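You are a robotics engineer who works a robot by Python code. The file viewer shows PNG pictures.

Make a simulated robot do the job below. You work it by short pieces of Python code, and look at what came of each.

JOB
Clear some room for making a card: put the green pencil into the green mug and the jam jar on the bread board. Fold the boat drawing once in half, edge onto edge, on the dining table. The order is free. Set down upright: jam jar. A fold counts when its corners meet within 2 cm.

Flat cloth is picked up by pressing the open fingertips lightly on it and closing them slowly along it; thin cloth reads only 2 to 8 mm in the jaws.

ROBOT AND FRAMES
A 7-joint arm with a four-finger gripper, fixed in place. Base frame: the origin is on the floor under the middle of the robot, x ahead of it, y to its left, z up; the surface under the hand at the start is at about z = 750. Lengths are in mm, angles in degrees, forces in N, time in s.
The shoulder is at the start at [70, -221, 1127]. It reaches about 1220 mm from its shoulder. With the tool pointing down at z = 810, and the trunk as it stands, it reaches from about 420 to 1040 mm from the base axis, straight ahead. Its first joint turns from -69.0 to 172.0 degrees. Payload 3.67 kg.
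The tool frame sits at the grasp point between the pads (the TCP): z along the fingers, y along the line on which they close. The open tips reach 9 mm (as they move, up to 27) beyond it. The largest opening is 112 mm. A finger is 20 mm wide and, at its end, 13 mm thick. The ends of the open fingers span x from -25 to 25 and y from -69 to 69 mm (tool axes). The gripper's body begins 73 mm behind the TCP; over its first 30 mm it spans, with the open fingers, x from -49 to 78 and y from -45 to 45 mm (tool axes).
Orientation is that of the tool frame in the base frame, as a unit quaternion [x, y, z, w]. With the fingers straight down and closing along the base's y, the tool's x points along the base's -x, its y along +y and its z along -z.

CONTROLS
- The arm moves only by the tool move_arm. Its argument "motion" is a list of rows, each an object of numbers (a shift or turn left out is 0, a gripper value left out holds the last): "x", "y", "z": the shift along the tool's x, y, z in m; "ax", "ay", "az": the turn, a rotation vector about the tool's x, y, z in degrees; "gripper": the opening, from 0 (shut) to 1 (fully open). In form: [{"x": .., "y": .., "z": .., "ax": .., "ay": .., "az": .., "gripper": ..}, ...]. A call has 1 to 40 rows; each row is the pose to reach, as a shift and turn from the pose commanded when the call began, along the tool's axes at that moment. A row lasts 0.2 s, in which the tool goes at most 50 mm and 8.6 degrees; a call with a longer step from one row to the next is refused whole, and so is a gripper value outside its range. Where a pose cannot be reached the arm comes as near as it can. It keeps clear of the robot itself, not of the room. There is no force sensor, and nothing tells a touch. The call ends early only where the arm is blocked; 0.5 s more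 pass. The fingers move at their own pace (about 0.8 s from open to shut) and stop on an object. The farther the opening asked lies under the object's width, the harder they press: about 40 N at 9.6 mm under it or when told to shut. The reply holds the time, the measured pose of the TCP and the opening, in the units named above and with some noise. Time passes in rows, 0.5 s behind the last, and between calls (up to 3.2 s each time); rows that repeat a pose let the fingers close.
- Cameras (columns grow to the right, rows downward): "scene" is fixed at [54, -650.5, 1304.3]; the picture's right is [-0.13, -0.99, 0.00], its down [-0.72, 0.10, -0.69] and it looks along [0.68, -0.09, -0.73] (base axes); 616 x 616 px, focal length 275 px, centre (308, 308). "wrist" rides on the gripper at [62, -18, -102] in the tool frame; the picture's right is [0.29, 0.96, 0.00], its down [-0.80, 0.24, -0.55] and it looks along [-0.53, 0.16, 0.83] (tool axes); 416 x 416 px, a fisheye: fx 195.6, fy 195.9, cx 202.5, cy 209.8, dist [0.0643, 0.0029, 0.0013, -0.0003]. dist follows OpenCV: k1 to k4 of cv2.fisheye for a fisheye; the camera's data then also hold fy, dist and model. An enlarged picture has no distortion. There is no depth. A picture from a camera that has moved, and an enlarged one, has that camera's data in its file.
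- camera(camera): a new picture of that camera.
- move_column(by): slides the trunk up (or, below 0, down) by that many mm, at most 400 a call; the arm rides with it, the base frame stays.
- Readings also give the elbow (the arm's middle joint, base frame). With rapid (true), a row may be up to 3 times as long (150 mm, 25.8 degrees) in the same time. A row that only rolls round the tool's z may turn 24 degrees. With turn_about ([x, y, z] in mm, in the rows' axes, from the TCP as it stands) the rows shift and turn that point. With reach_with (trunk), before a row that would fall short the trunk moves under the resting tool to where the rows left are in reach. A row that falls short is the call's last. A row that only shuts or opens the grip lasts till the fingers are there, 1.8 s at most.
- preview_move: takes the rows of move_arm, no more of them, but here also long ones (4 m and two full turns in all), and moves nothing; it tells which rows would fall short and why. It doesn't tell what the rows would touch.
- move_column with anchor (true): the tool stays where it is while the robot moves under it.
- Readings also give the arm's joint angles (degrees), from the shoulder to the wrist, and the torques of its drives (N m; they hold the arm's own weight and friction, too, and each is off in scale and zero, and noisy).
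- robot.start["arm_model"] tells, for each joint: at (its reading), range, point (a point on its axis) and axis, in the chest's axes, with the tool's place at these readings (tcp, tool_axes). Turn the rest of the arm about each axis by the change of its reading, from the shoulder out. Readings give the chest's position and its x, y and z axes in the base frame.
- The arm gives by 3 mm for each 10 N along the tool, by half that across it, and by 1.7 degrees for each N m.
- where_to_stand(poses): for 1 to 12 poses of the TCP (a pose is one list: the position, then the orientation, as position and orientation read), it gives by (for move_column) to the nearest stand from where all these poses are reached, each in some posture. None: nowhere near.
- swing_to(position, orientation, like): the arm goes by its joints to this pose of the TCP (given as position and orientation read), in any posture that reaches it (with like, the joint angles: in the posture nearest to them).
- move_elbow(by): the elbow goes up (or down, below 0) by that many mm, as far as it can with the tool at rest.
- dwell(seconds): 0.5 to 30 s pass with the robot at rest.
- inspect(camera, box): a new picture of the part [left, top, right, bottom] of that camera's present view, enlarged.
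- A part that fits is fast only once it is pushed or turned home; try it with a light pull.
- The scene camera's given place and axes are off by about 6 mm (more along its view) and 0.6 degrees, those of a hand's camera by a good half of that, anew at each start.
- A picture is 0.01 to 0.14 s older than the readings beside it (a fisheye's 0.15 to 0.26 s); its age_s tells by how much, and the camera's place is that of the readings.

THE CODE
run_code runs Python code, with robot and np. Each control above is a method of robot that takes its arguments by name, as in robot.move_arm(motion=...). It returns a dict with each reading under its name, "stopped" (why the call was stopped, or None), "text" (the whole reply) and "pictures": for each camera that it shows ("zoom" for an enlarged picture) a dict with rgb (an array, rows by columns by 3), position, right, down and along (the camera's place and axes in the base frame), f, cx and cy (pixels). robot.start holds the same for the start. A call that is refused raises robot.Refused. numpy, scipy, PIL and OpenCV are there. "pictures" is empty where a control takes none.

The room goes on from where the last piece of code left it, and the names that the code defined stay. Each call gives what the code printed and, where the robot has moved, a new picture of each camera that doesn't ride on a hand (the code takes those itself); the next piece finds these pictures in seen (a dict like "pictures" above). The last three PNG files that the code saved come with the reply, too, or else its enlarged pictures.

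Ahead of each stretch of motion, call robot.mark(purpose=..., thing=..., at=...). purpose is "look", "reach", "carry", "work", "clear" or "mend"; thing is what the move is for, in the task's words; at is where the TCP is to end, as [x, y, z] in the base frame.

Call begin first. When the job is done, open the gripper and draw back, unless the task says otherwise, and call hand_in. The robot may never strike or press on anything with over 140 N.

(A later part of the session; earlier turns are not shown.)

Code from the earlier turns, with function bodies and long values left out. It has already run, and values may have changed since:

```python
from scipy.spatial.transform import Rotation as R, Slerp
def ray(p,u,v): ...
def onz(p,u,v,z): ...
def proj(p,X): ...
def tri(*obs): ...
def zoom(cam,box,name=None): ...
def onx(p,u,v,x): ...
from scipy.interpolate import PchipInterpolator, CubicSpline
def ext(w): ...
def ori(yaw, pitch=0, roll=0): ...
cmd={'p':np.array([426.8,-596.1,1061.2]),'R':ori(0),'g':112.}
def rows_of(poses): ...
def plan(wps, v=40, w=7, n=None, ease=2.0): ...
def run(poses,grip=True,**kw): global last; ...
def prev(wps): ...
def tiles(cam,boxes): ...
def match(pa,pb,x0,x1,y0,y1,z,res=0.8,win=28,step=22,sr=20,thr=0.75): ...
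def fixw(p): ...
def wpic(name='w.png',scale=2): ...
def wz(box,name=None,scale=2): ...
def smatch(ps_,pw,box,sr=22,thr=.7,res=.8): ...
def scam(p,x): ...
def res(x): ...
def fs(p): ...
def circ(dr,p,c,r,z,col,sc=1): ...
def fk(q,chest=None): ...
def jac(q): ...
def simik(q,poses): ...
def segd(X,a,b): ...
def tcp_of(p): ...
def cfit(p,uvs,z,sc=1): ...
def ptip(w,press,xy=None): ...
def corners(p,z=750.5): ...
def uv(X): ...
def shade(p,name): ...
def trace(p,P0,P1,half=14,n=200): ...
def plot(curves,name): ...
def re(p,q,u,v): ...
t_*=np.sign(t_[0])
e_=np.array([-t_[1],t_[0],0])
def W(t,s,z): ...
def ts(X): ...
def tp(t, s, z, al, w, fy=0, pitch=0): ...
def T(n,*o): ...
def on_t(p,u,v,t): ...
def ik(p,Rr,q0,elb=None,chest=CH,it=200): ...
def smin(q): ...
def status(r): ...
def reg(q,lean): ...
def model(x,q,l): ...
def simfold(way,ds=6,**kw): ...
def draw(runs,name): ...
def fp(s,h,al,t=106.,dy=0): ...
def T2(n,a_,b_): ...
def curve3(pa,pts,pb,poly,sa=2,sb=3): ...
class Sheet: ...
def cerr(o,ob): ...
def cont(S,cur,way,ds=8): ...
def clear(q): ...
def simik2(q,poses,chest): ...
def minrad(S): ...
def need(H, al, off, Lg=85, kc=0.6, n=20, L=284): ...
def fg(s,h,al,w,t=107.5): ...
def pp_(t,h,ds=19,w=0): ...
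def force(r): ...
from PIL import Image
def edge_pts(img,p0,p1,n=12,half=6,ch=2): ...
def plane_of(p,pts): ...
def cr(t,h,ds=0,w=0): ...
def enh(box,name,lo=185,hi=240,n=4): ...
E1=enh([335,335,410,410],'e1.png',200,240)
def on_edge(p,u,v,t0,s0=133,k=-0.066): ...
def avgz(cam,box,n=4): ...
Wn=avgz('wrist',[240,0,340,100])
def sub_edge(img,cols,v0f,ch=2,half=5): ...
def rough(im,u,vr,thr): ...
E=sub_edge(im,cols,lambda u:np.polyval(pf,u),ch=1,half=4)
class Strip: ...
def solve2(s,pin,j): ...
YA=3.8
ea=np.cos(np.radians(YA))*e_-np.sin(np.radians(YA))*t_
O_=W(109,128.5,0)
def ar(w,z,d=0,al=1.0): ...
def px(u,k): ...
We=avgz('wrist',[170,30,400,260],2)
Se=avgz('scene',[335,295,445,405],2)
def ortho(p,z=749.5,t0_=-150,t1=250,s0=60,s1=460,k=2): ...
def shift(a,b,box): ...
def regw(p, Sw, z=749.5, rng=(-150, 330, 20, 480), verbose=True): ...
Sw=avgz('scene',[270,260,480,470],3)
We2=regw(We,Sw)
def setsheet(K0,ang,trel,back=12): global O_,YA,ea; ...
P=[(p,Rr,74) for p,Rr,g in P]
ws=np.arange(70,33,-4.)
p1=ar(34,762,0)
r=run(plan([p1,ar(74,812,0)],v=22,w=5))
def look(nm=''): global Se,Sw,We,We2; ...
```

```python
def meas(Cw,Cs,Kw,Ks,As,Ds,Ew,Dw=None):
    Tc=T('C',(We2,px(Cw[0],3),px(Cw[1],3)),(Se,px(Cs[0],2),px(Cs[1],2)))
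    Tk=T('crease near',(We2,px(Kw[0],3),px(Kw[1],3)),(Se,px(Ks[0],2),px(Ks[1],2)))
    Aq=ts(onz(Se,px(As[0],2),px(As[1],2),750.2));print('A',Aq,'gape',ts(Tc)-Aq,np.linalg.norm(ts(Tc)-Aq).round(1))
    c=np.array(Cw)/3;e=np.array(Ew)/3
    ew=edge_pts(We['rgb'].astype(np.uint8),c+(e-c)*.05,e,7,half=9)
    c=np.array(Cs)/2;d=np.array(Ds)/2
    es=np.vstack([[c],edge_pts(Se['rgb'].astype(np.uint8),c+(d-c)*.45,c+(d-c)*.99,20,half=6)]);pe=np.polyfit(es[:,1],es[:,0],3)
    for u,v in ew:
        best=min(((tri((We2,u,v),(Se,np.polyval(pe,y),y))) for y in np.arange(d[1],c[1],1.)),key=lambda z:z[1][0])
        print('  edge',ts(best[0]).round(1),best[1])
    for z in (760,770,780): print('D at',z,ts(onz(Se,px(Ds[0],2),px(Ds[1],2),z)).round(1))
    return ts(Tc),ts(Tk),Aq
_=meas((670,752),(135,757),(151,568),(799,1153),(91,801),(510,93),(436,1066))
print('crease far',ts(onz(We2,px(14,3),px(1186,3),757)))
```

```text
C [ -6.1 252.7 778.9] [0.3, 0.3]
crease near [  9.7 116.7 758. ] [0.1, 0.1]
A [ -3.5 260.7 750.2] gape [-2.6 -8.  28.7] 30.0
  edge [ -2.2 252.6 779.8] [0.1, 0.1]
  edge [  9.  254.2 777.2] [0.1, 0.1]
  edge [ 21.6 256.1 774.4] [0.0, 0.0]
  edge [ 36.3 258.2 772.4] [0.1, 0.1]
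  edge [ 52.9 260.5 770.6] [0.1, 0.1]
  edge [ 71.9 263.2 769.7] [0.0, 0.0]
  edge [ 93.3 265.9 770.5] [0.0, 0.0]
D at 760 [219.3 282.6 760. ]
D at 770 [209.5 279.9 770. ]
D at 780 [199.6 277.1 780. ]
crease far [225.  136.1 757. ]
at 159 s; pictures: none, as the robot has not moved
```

```python
def prof(Wp,wpts,Sp,spts):
    spts=np.array(spts,float);d=np.r_[0,np.cumsum(np.linalg.norm(np.diff(spts,axis=0),axis=1))]
    f=PchipInterpolator(d,spts);cand=f(np.linspace(0,d[-1],500));out=[]
    for u,v in wpts:
        best=min((tri((Wp,u,v),(Sp,a,b)) for a,b in cand[::2]),key=lambda z:z[1][0]);out.append(np.r_[ts(best[0]),best[1][0]])
    return np.array(out)
# the near edge runs across the baseline, so match on t-planes instead: both silhouettes give z(t) for each s
def prof2(Wp,wpts,Sp,spts,ss):
    def lines(p,pts):
        o=ts(p['position']);D=np.array([[ray(p,u,v)[1]@t_,ray(p,u,v)[1]@e_,ray(p,u,v)[1][2]] for u,v in pts]);return o,D[:,0]/D[:,2],D[:,1]/D[:,2]
    o1,a1,b1=lines(Wp,wpts);o2,a2,b2=lines(Sp,spts);i1=np.argsort(b1);i2=np.argsort(b2);out=[]
    for s in ss:
        z=775
        for k in range(20):
            A1=np.interp((s-o1[1])/(z-o1[2]),b1[i1],a1[i1]);A2=np.interp((s-o2[1])/(z-o2[2]),b2[i2],a2[i2])
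            z=(o2[0]-A2*o2[2]-o1[0]+A1*o1[2])/(A1-A2)
        out.append((o1[0]+A1*(z-o1[2]),s,z))
    return np.array(out)
old=prof2(Wn,E,E1,np.array([(1090,1042),(1060,998),(1012,955),(905,865),(770,759),(600,642),(436,540),(280,455),(170,398)])/2,135+np.array([6,15,30,45,60,75,90,105,120]))
wp=edge_pts(We['rgb'].astype(np.uint8),(53,190),(221,250),24,half=6)
sp=np.array([(799,1153),(779,1129),(750,1103),(707,1071),(643,1026),(545,963),(430,895),(350,853),(250,807),(135,757)])/2
new=prof2(We2,wp,Se,sp,116.7+np.array([6,15,30,45,60,75,90,105,120]))
print(np.c_[old,new].round(1))
for nm,pts in dict(bot=[(91,801),(300,913),(500,1017),(650,1093),(720,1126),(762,1144),(799,1153)]).items():
    for u,v in pts: print(nm,on_edge(Se,u/2,v/2,9.7,116.7,-0.092).round(1))
```

```text
[[  3.3 141.  761.3   9.4 122.7 762.3]
 [  2.9 150.  765.2   9.  131.7 765.7]
 [  2.3 165.  770.7   8.  146.7 769.5]
 [  1.5 180.  775.5   6.6 161.7 772.6]
 [  0.4 195.  779.2   5.1 176.7 774.9]
 [ -0.8 210.  782.6   3.5 191.7 777. ]
 [ -2.5 225.  785.3   1.5 206.7 778.3]
 [ -4.4 240.  787.5  -0.9 221.7 778.7]
 [ -6.4 255.  789.2  -3.4 236.7 778.7]]
bot [ -3.5 260.6 750.2]
bot [  0.7 214.6 749.8]
bot [  4.5 173.  750.6]
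bot [  7.2 143.4 751.8]
bot [  8.5 130.2 753.1]
bot [  9.2 122.6 754.5]
bot [  9.7 116.5 757.8]
at 159 s; pictures: none, as the robot has not moved
```

```python
setsheet((9.7,116.7),5.2,105,back=11)
robot.mark(purpose='work',thing='boat drawing (top half at the crease)',at=[float(x) for x in ar(60,747,0,-2)[0]])
P=plan([ar(74,780,0,-2),ar(74,748.5,0,-2)],v=14,w=5)
P=[(p,Rr,74) for p,Rr,g in P]+[ar(w,z,0,-2) for w,z in ((70.5,748),(67,747.5),(63.5,747),(60,747))]
r=run(P)
status(r);print(ts(r['position']),ts(cmd['p']),force(r))
S6=fs(zoom('scene',[320,290,470,440],'s2.png'))
W6=wpic('w.png')
E5=enh([340,298,450,408],'e2.png',175,245,n=2)
```

```text
t 161.1 pos [375.9, -943.1, 777.8] err [0.2 2.3 4.7] [ 0.2 -0.2 -0.1] open 60.1 stopped None
  q [142.4, 49.7, -50.6, 84.6, 5.8, -35.7, -30.6] tau [21.07, -37.21, -4.17, -11.46, -0.07, 0.4, -0.09] elbow [281.3, -635.5, 1361.7]
t 161.1 err [0.2 2.3 4.7] [ 0.2 -0.2 -0.1] chest [-1.0, -0.9, 1128.5] q [142.4, 49.7, -50.6, 84.6, 5.8, -35.7, -30.6]
[111.  147.8 777.8] [112.5 146.  773.1] [2.1 0.7 3.9]
at 161 s; pictures: scene, s2.png, w.png, e2.png
```

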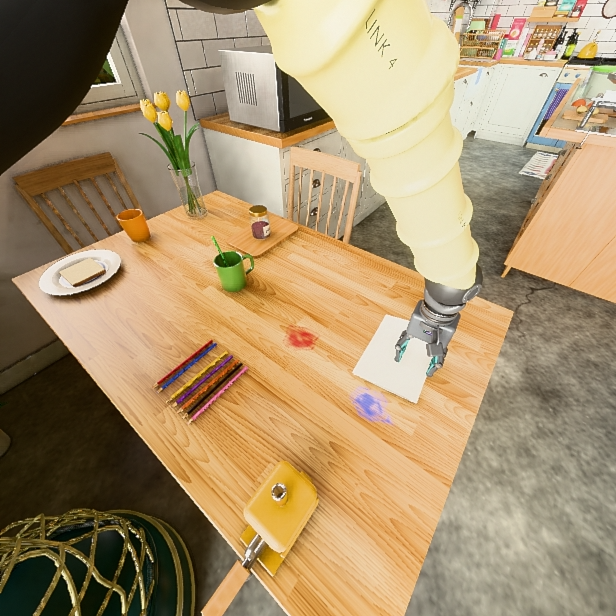

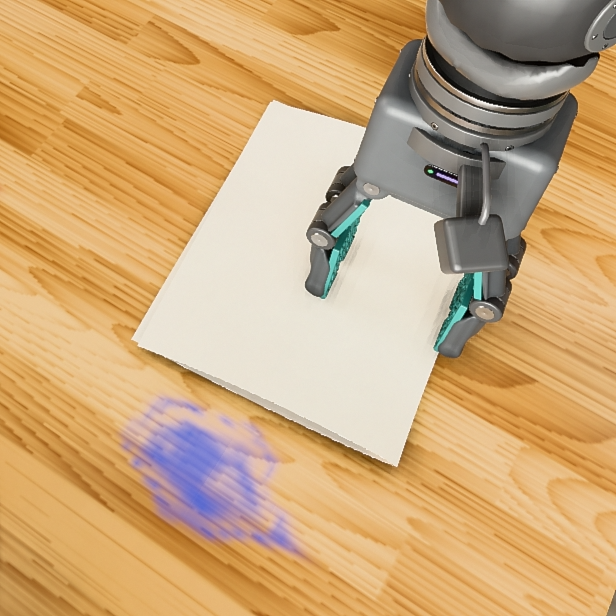

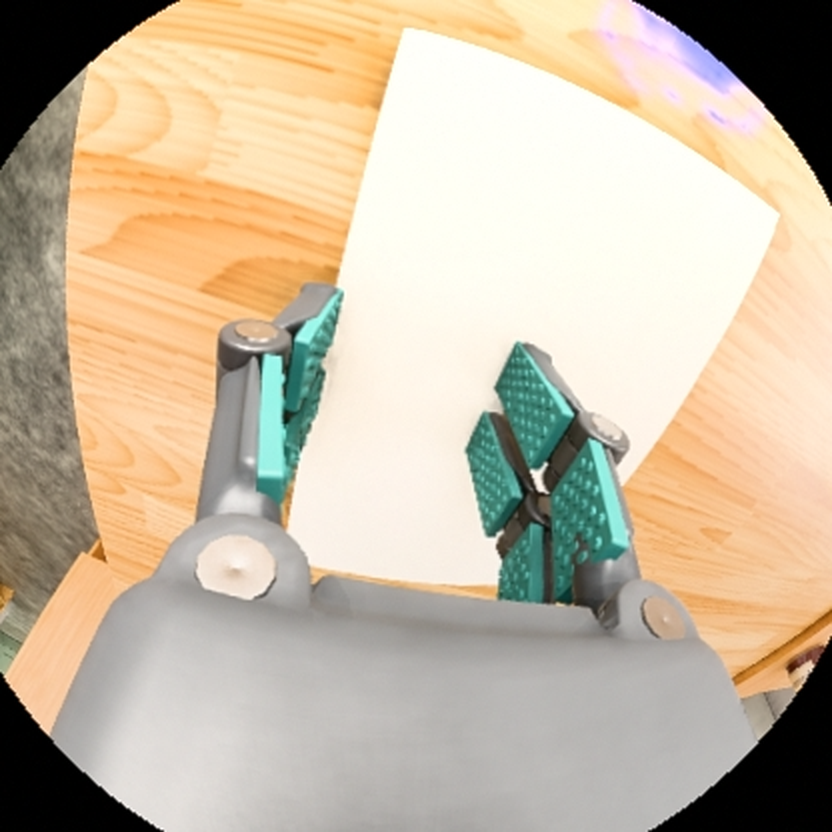

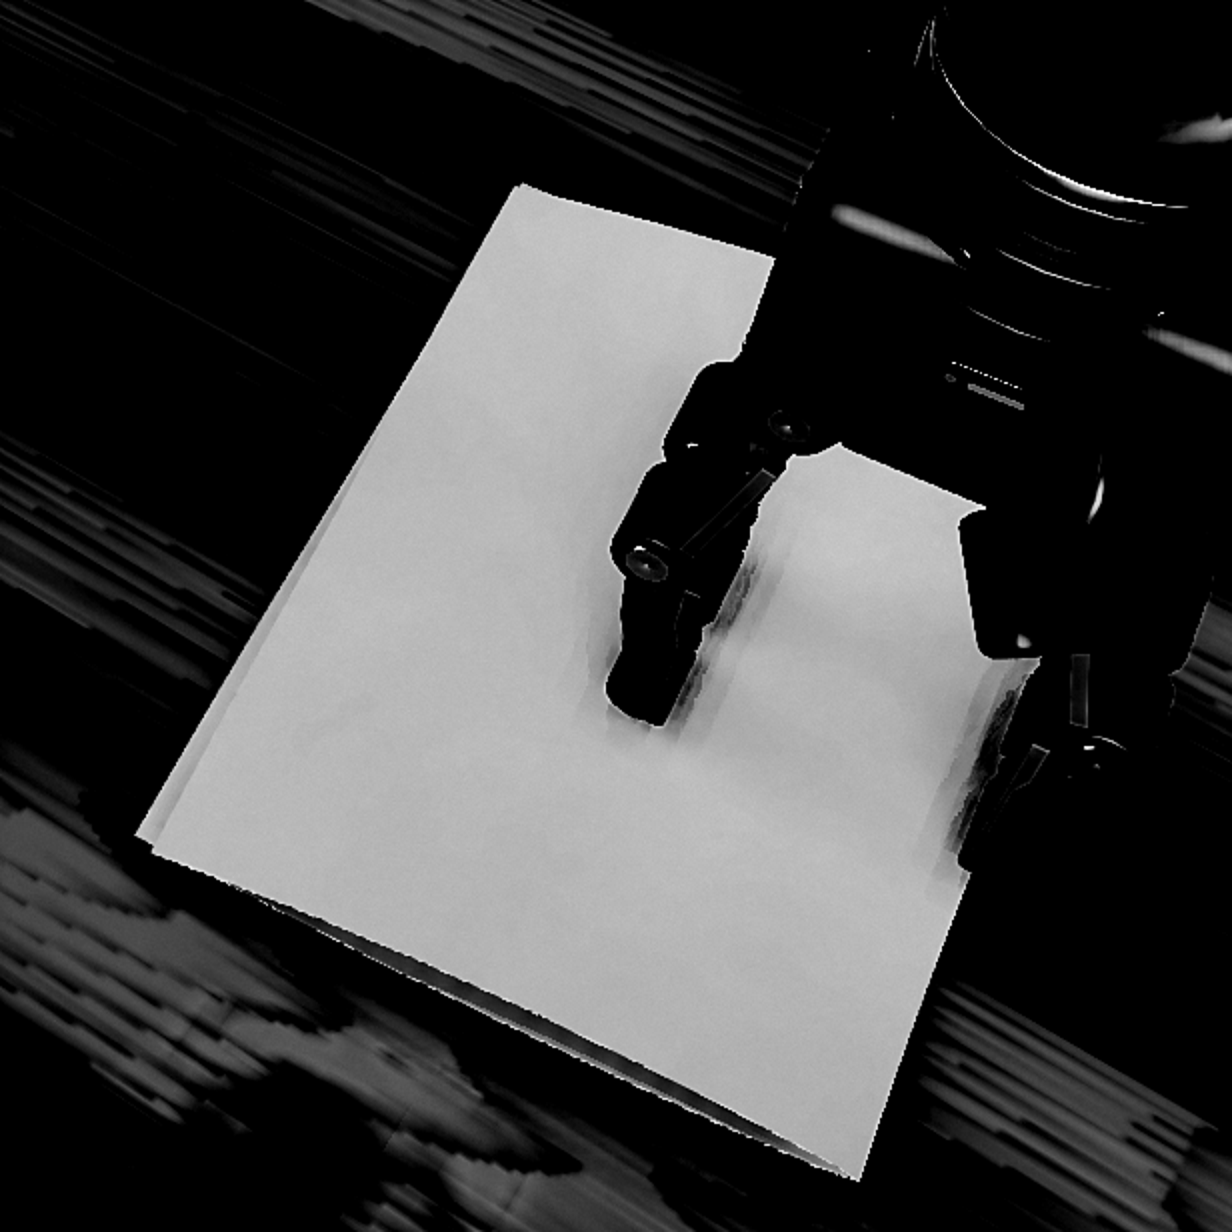

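```python
robot.mark(purpose='clear',thing='boat drawing',at=[float(x) for x in ar(50,820,55,-12)[0]])
r=run(plan([ar(60,768,2,-2),ar(50,820,55,-12)],v=22,w=5))
status(r);print(ts(r['position']),ts(cmd['p']),force(r))
look()
```

```text
t 164.3 pos [410.9, -894.8, 858.8] err [-0.   8.2  8. ] [-0.2 -0.1 -0.1] open 50.0 stopped None
  q [138.7, 34.6, -52.5, 93.2, 7.2, -32.9, -24.2] tau [28.82, -30.42, -7.36, -11.94, 0.08, 0.43, -0.16] elbow [358.0, -539.5, 1423.5]
t 164.3 err [-0.   8.2  8. ] [-0.2 -0.1 -0.1] chest [-1.4, 2.1, 1127.7] q [138.7, 34.6, -52.5, 93.2, 7.2, -32.9, -24.2]
[101.6 206.7 858.8] [107.5 200.9 850.8] [1.3 0.9 2.3]
166 [-0.3 -0.1  1.3 -0.2 -0.4  0.4] 0.05
177 [-0.1  0.2  0.  -0.2 -0.1 -0. ] 0.04
176 [ 0.1  0.   0.  -0.   0.1  0. ] 0.03
at 164 s; pictures: scene, we.png, se.png
```

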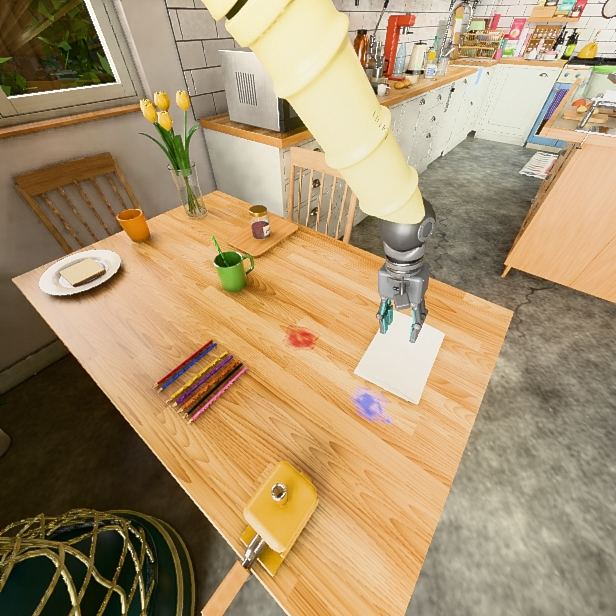

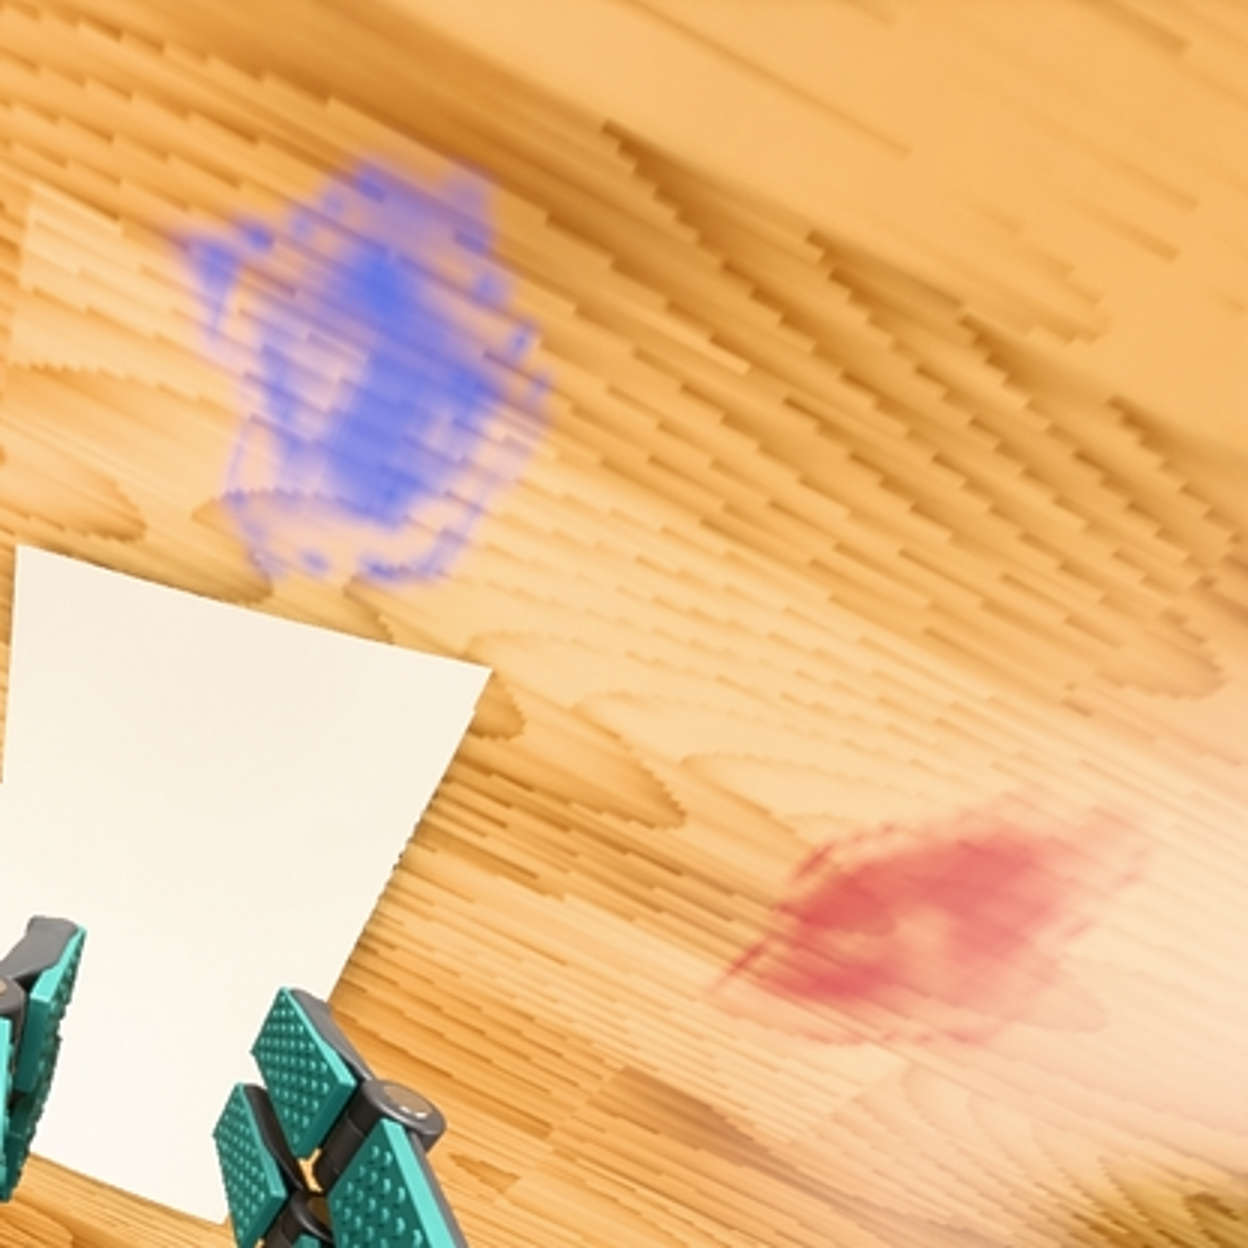

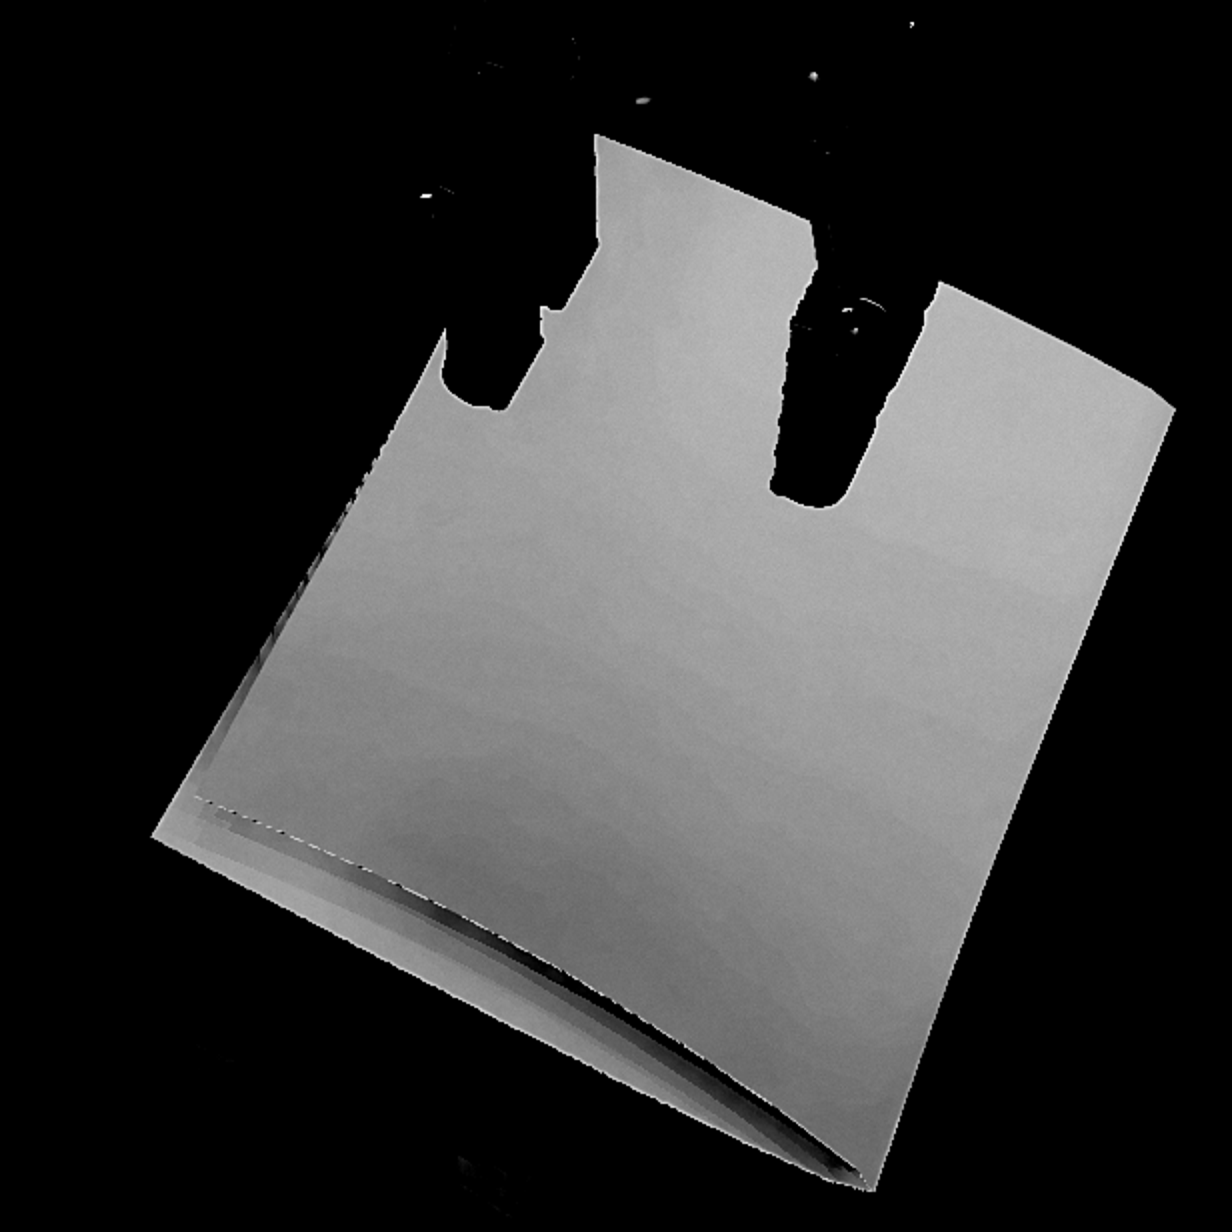

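```python
Tc=T('C',(We2,px(492,3),px(668,3)),(Se,px(194,2),px(796,2)))
Tk=T('crease near',(We2,px(17,3),px(544,3)),(Se,px(875,2),px(1191,2)))
Ta=T('A',(We2,px(476,3),px(709,3)),(Se,px(151,2),px(837,2)))
Aq=ts(onz(Se,px(151,2),px(837,2),750.2));print('A',Aq,'gape',ts(Tc)-Aq,np.linalg.norm(ts(Tc)-Aq).round(1))
print('crease far',ts(onz(Se,px(1176,2),px(409,2),757)))
Wq=wz([180,150,330,300],'wb.png',3)
```

```text
C [ -5.6 239.4 777.2] [0.2, 0.2]
crease near [ 11.1 102.9 758.1] [0.2, 0.2]
A [ -3.  247.  750.1] [0.3, 0.3]
A [ -3.1 246.8 750.2] gape [-2.5 -7.3 27. ] 28.1
crease far [225.2 121.5 757. ]
at 164 s; pictures: wb.png
```

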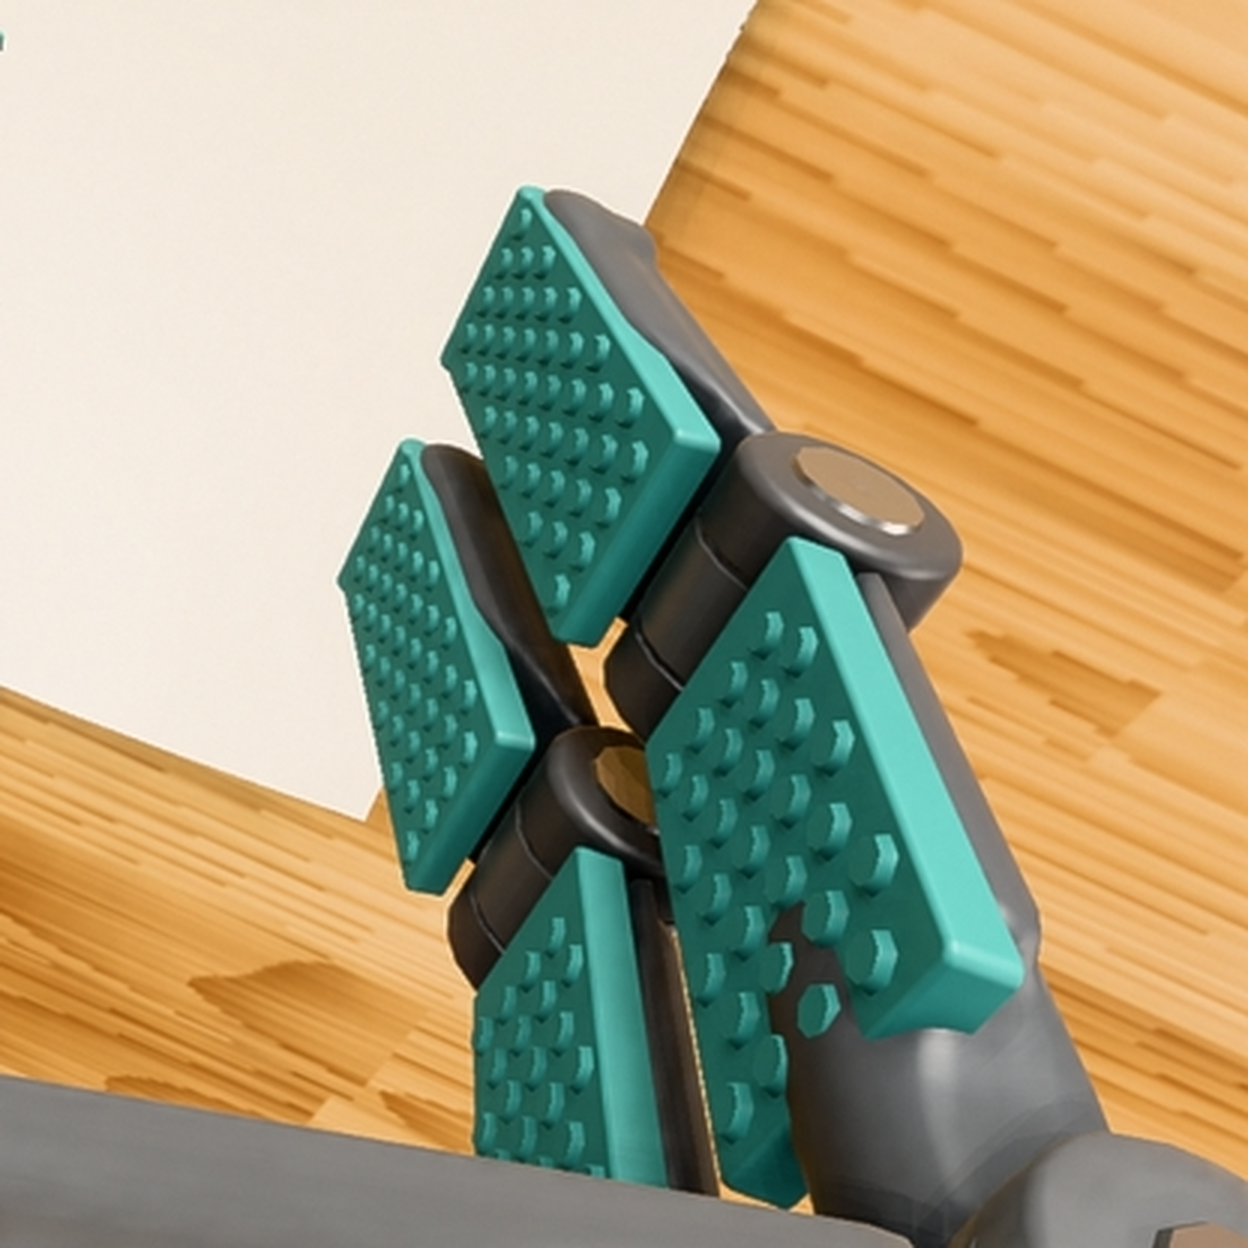

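```python
setsheet((11.1,102.9),5.0,105,back=16)
robot.mark(purpose='reach',thing='boat drawing (top half)',at=[float(x) for x in ar(103,750.5,0,0.3)[0]])
P=plan([ar(103,785,0,0.3),ar(103,750.5,0,0.3)],v=16,w=5)
P=[(p,Rr,103) for p,Rr,g in P]
r=run(P)
def tipz(r):
    Rr=R.from_quat(r['orientation']);w=r['opening'];return [ts(np.array(r['position'])+Rr.apply([0,k*w/2,ext(w)])).round(1) for k in (-1,1)]
status(r);print(tipz(r),force(r))
S6=fs(zoom('scene',[330,290,480,440],'s2.png'))
W6=wpic('w.png')
```

```text
t 167.6 pos [377.7, -944.3, 764.1] err [ 0.9  0.3 -0. ] [ 0.   0.2 -0.1] open 103.3 stopped None
  q [143.7, 49.3, -51.0, 86.4, 7.0, -34.7, -31.5] tau [22.9, -40.55, -2.27, -12.02, 0.3, 0.18, -0.16] elbow [275.6, -634.3, 1369.8]
t 167.6 err [ 0.9  0.3 -0. ] [ 0.   0.2 -0.1] chest [1.0, -20.9, 1131.0] q [143.7, 49.3, -51.0, 86.4, 7.0, -34.7, -31.5]
[array([117.5,  96.8, 750.2]), array([108.6, 199.7, 750.5])] [ 0.1 -0.7  0.1]
at 168 s; pictures: scene, s2.png, w.png
```

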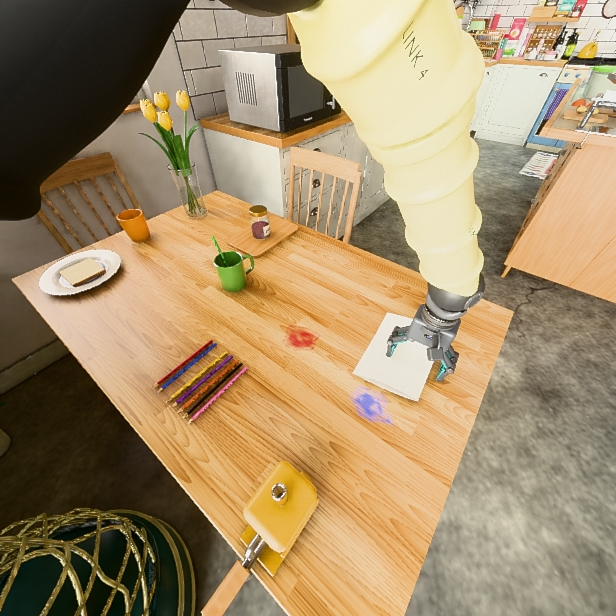

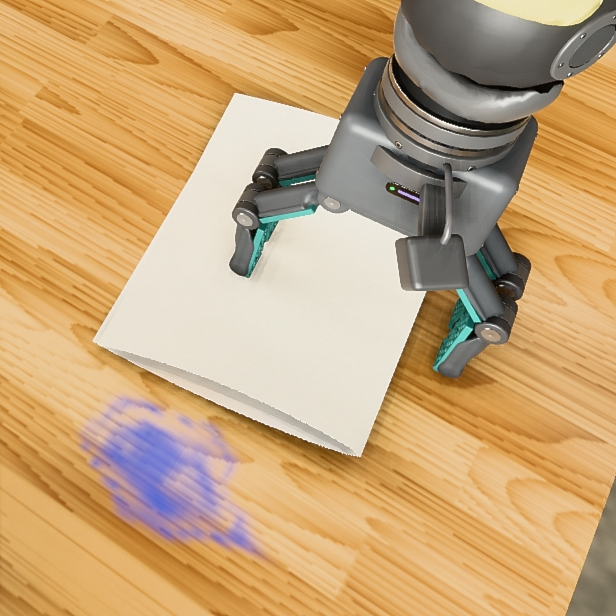

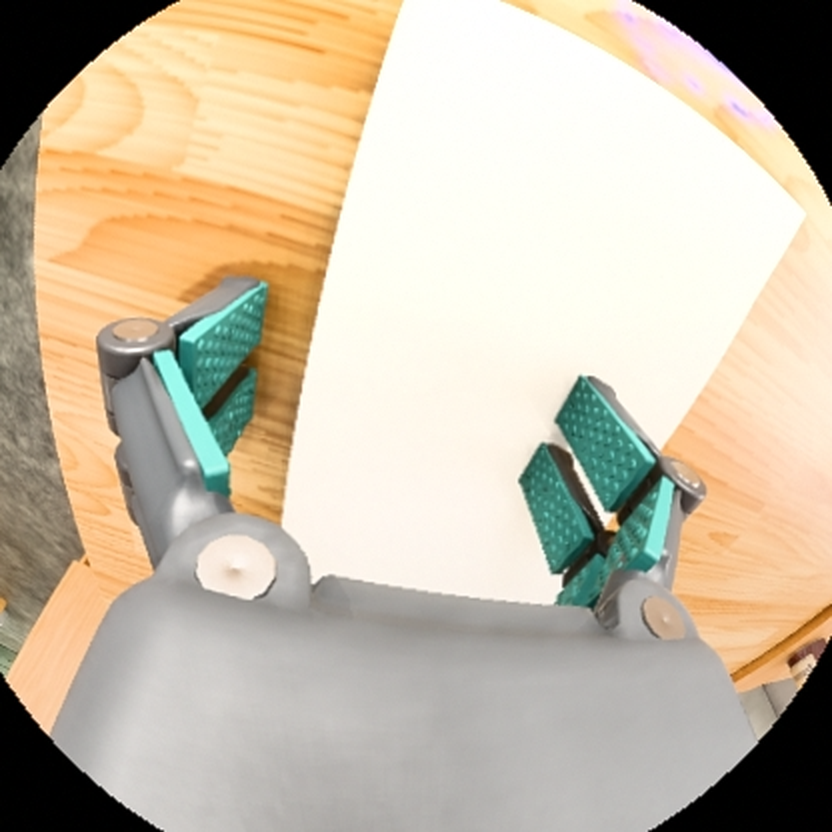

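```python
robot.mark(purpose='work',thing='boat drawing (top half)',at=[float(x) for x in ar(82,747,0,-0.5)[0]])
r=run([ar(103,748.5,0,-0.2)]+[ar(w,np.interp(w,[82,100],[747,748]),0,-0.5) for w in np.arange(99.5,81,-3.5)])
status(r);print(tipz(r),force(r))
S6=fs(zoom('scene',[330,290,480,440],'s2.png'))
W6=wpic('w.png')
E5=enh([345,305,455,415],'e2.png',175,245,n=2)
```

```text
t 169.5 pos [372.5, -950.3, 771.2] err [2.3 2.1 3. ] [ 1.  -0.3  0. ] open 83.6 stopped None
  q [142.7, 52.2, -50.4, 81.9, 6.7, -38.1, -32.2] tau [18.62, -34.21, -3.83, -11.12, -0.14, 1.17, -0.06] elbow [266.9, -647.6, 1351.5]
t 169.5 err [2.3 2.1 3. ] [ 1.  -0.3  0. ] chest [-0.0, 0.1, 1128.9] q [142.7, 52.2, -50.4, 81.9, 6.7, -38.1, -32.2]
[array([117.1,  98.8, 750.4]), array([109.8, 182.1, 751.1])] [ 1.1  3.7 11.8]
at 170 s; pictures: scene, s2.png, w.png, e2.png
```

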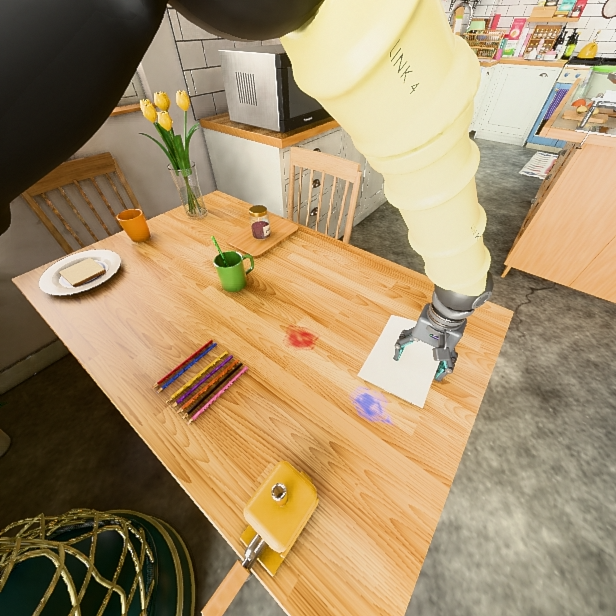

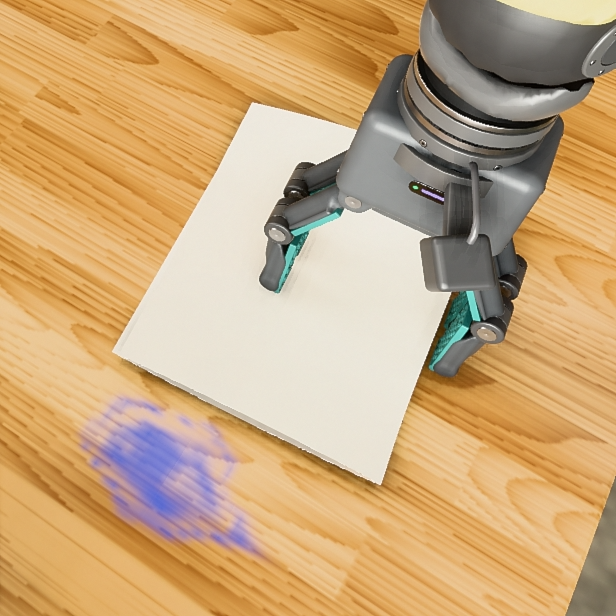

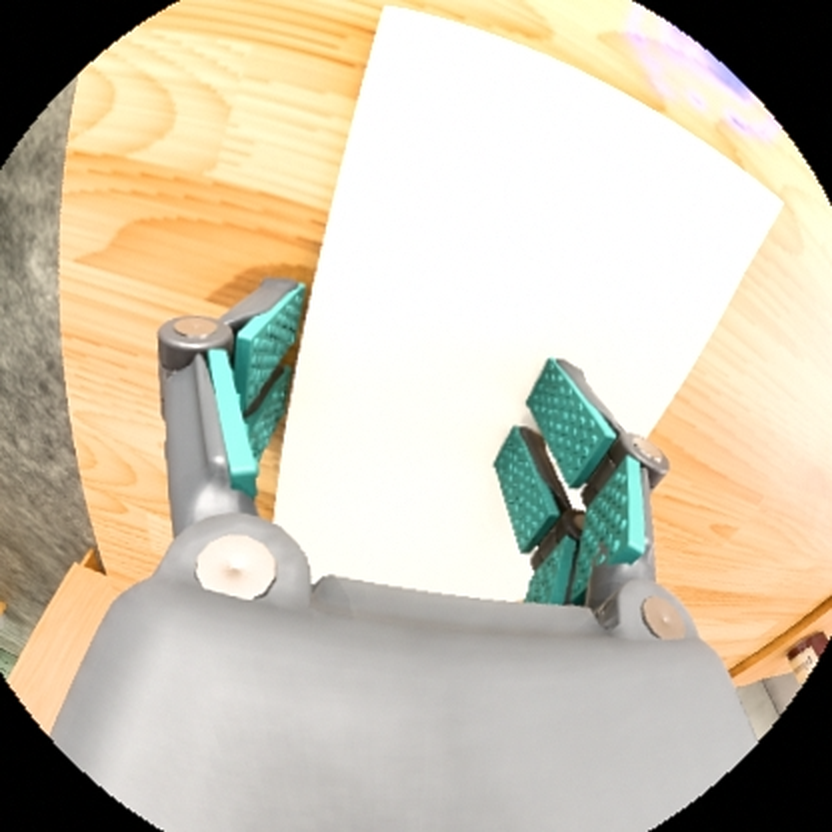

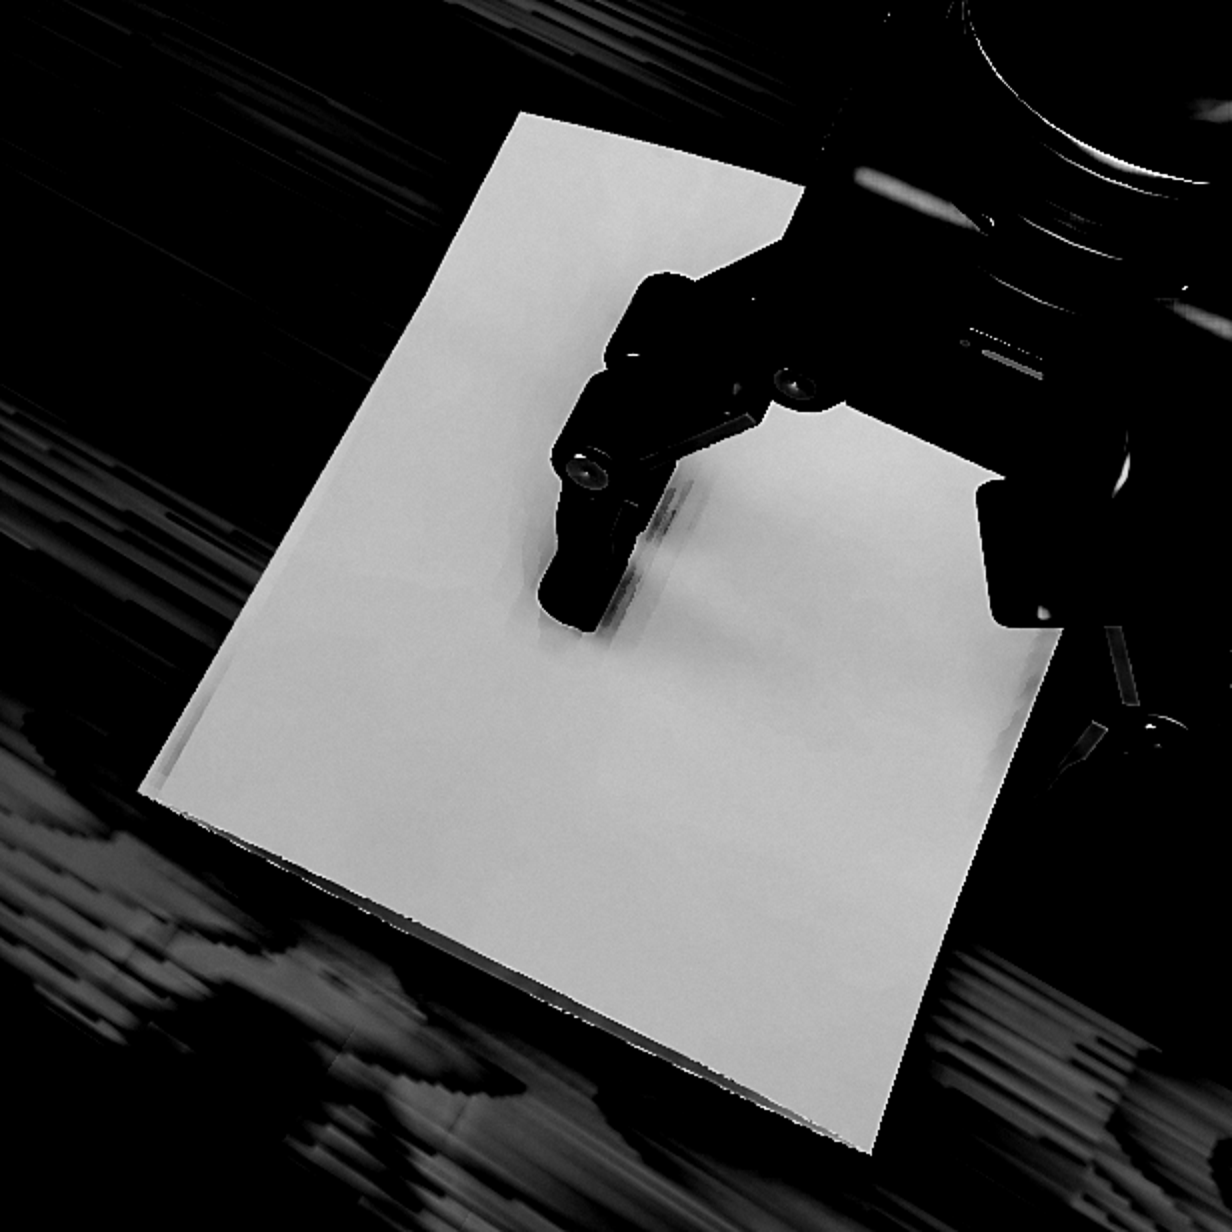

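```python
robot.mark(purpose='work',thing='boat drawing (top half)',at=[float(x) for x in ar(68,747,0,-0.8)[0]])
r=run([ar(w,747,0,-0.8) for w in (77.5,72.7,68)])
status(r);print(tipz(r),force(r))
S6=fs(zoom('scene',[330,290,480,440],'s2.png'))
W6=wpic('w.png')
E5=enh([345,305,455,415],'e2.png',175,245,n=2)
```

```text
t 170.4 pos [368.7, -955.6, 774.8] err [2.9 2.1 3.5] [ 0.9 -0.5  0.1] open 70.1 stopped None
  q [143.2, 52.2, -51.1, 81.8, 6.6, -38.0, -32.6] tau [18.47, -34.18, -4.52, -10.31, -0.2, 1.13, -0.18] elbow [266.9, -648.5, 1350.8]
t 170.4 err [2.9 2.1 3.5] [ 0.9 -0.5  0.1] chest [0.1, -0.1, 1128.8] q [143.2, 52.2, -51.1, 81.8, 6.6, -38.0, -32.6]
[array([117.7,  99. , 751.2]), array([111.5, 168.8, 751.4])] [ 2.4  2.6 11.1]
at 171 s; pictures: scene, s2.png, w.png, e2.png
```

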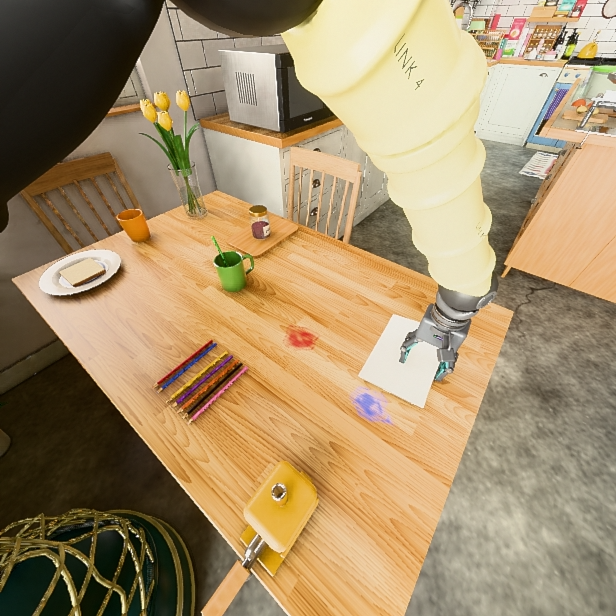

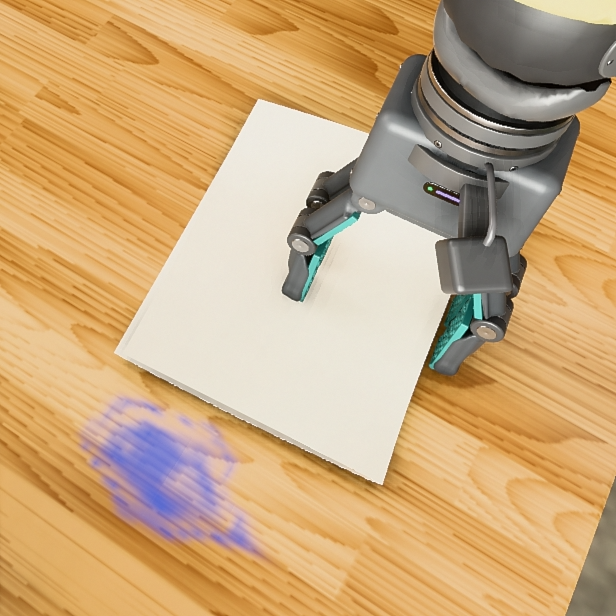

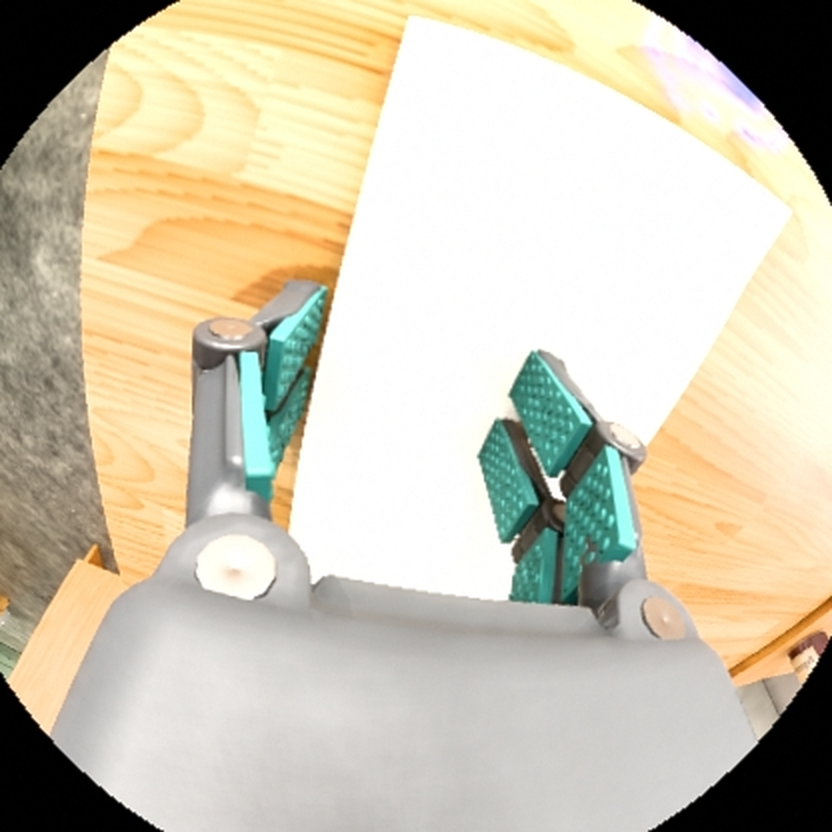

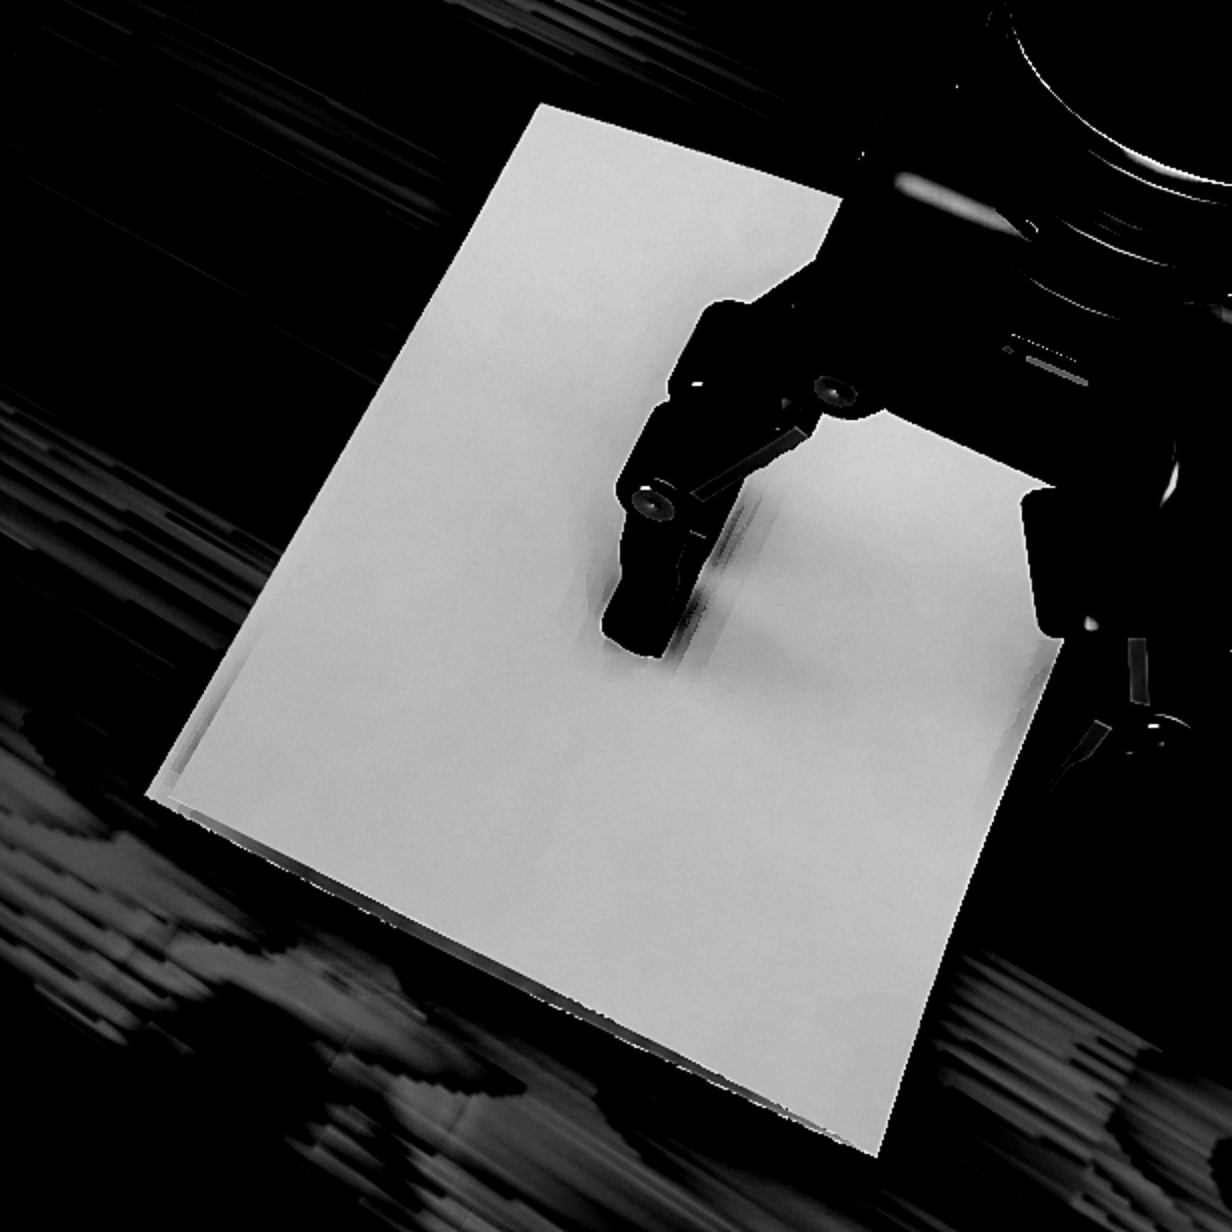

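```python
robot.mark(purpose='work',thing='boat drawing (hold the fold shut)',at=[float(x) for x in cmd['p']])
r=robot.dwell(seconds=15);last=r;status(r);print(tipz(r),force(r))
S7=fs(zoom('scene',[330,290,480,440],'s2.png'))
robot.mark(purpose='clear',thing='boat drawing',at=[float(x) for x in ar(68,825,15,-6)[0]])
r=run(plan([ar(68,765,0,-0.8),ar(68,825,15,-6)],v=22,w=5))
r=robot.dwell(seconds=1.5);last=r
status(r)
look()
```

```text
t 185.8 err [2.4 1.9 3.6] [ 0.7 -0.6  0. ] chest [0.1, -0.2, 1128.9] q [143.2, 52.2, -51.1, 81.9, 6.6, -37.9, -32.6]
[array([117.5,  98.4, 751.4]), array([111.4, 168.4, 751.5])] [ 2.5  1.5 10.6]
t 187.6 pos [377.4, -939.4, 857.2] err [0.5 5.  4.9] [ 0.  -0.3 -0.1] open 68.2 stopped None
  q [145.6, 40.8, -55.8, 89.5, 6.5, -36.9, -29.2] tau [24.91, -39.53, -4.44, -12.01, 0.1, 0.49, -0.11] elbow [297.7, -584.6, 1426.7]
t 189.2 err [ 0.3 -1.  -2.6] [ 0.1 -0.1 -0.1] chest [0.8, -17.5, 1131.3] q [145.5, 40.7, -55.8, 89.7, 6.5, -36.5, -29.1]
183 [-1.   0.2 -0.8 -0.4 -0.4  0.1] 0.06
184 [-0.1  0.1  0.1 -0.1 -0.  -0. ] 0.04
187 [ 0. -0. -0.  0.  0.  0.] 0.04
at 189 s; pictures: scene, s2.png, we.png, se.png
```

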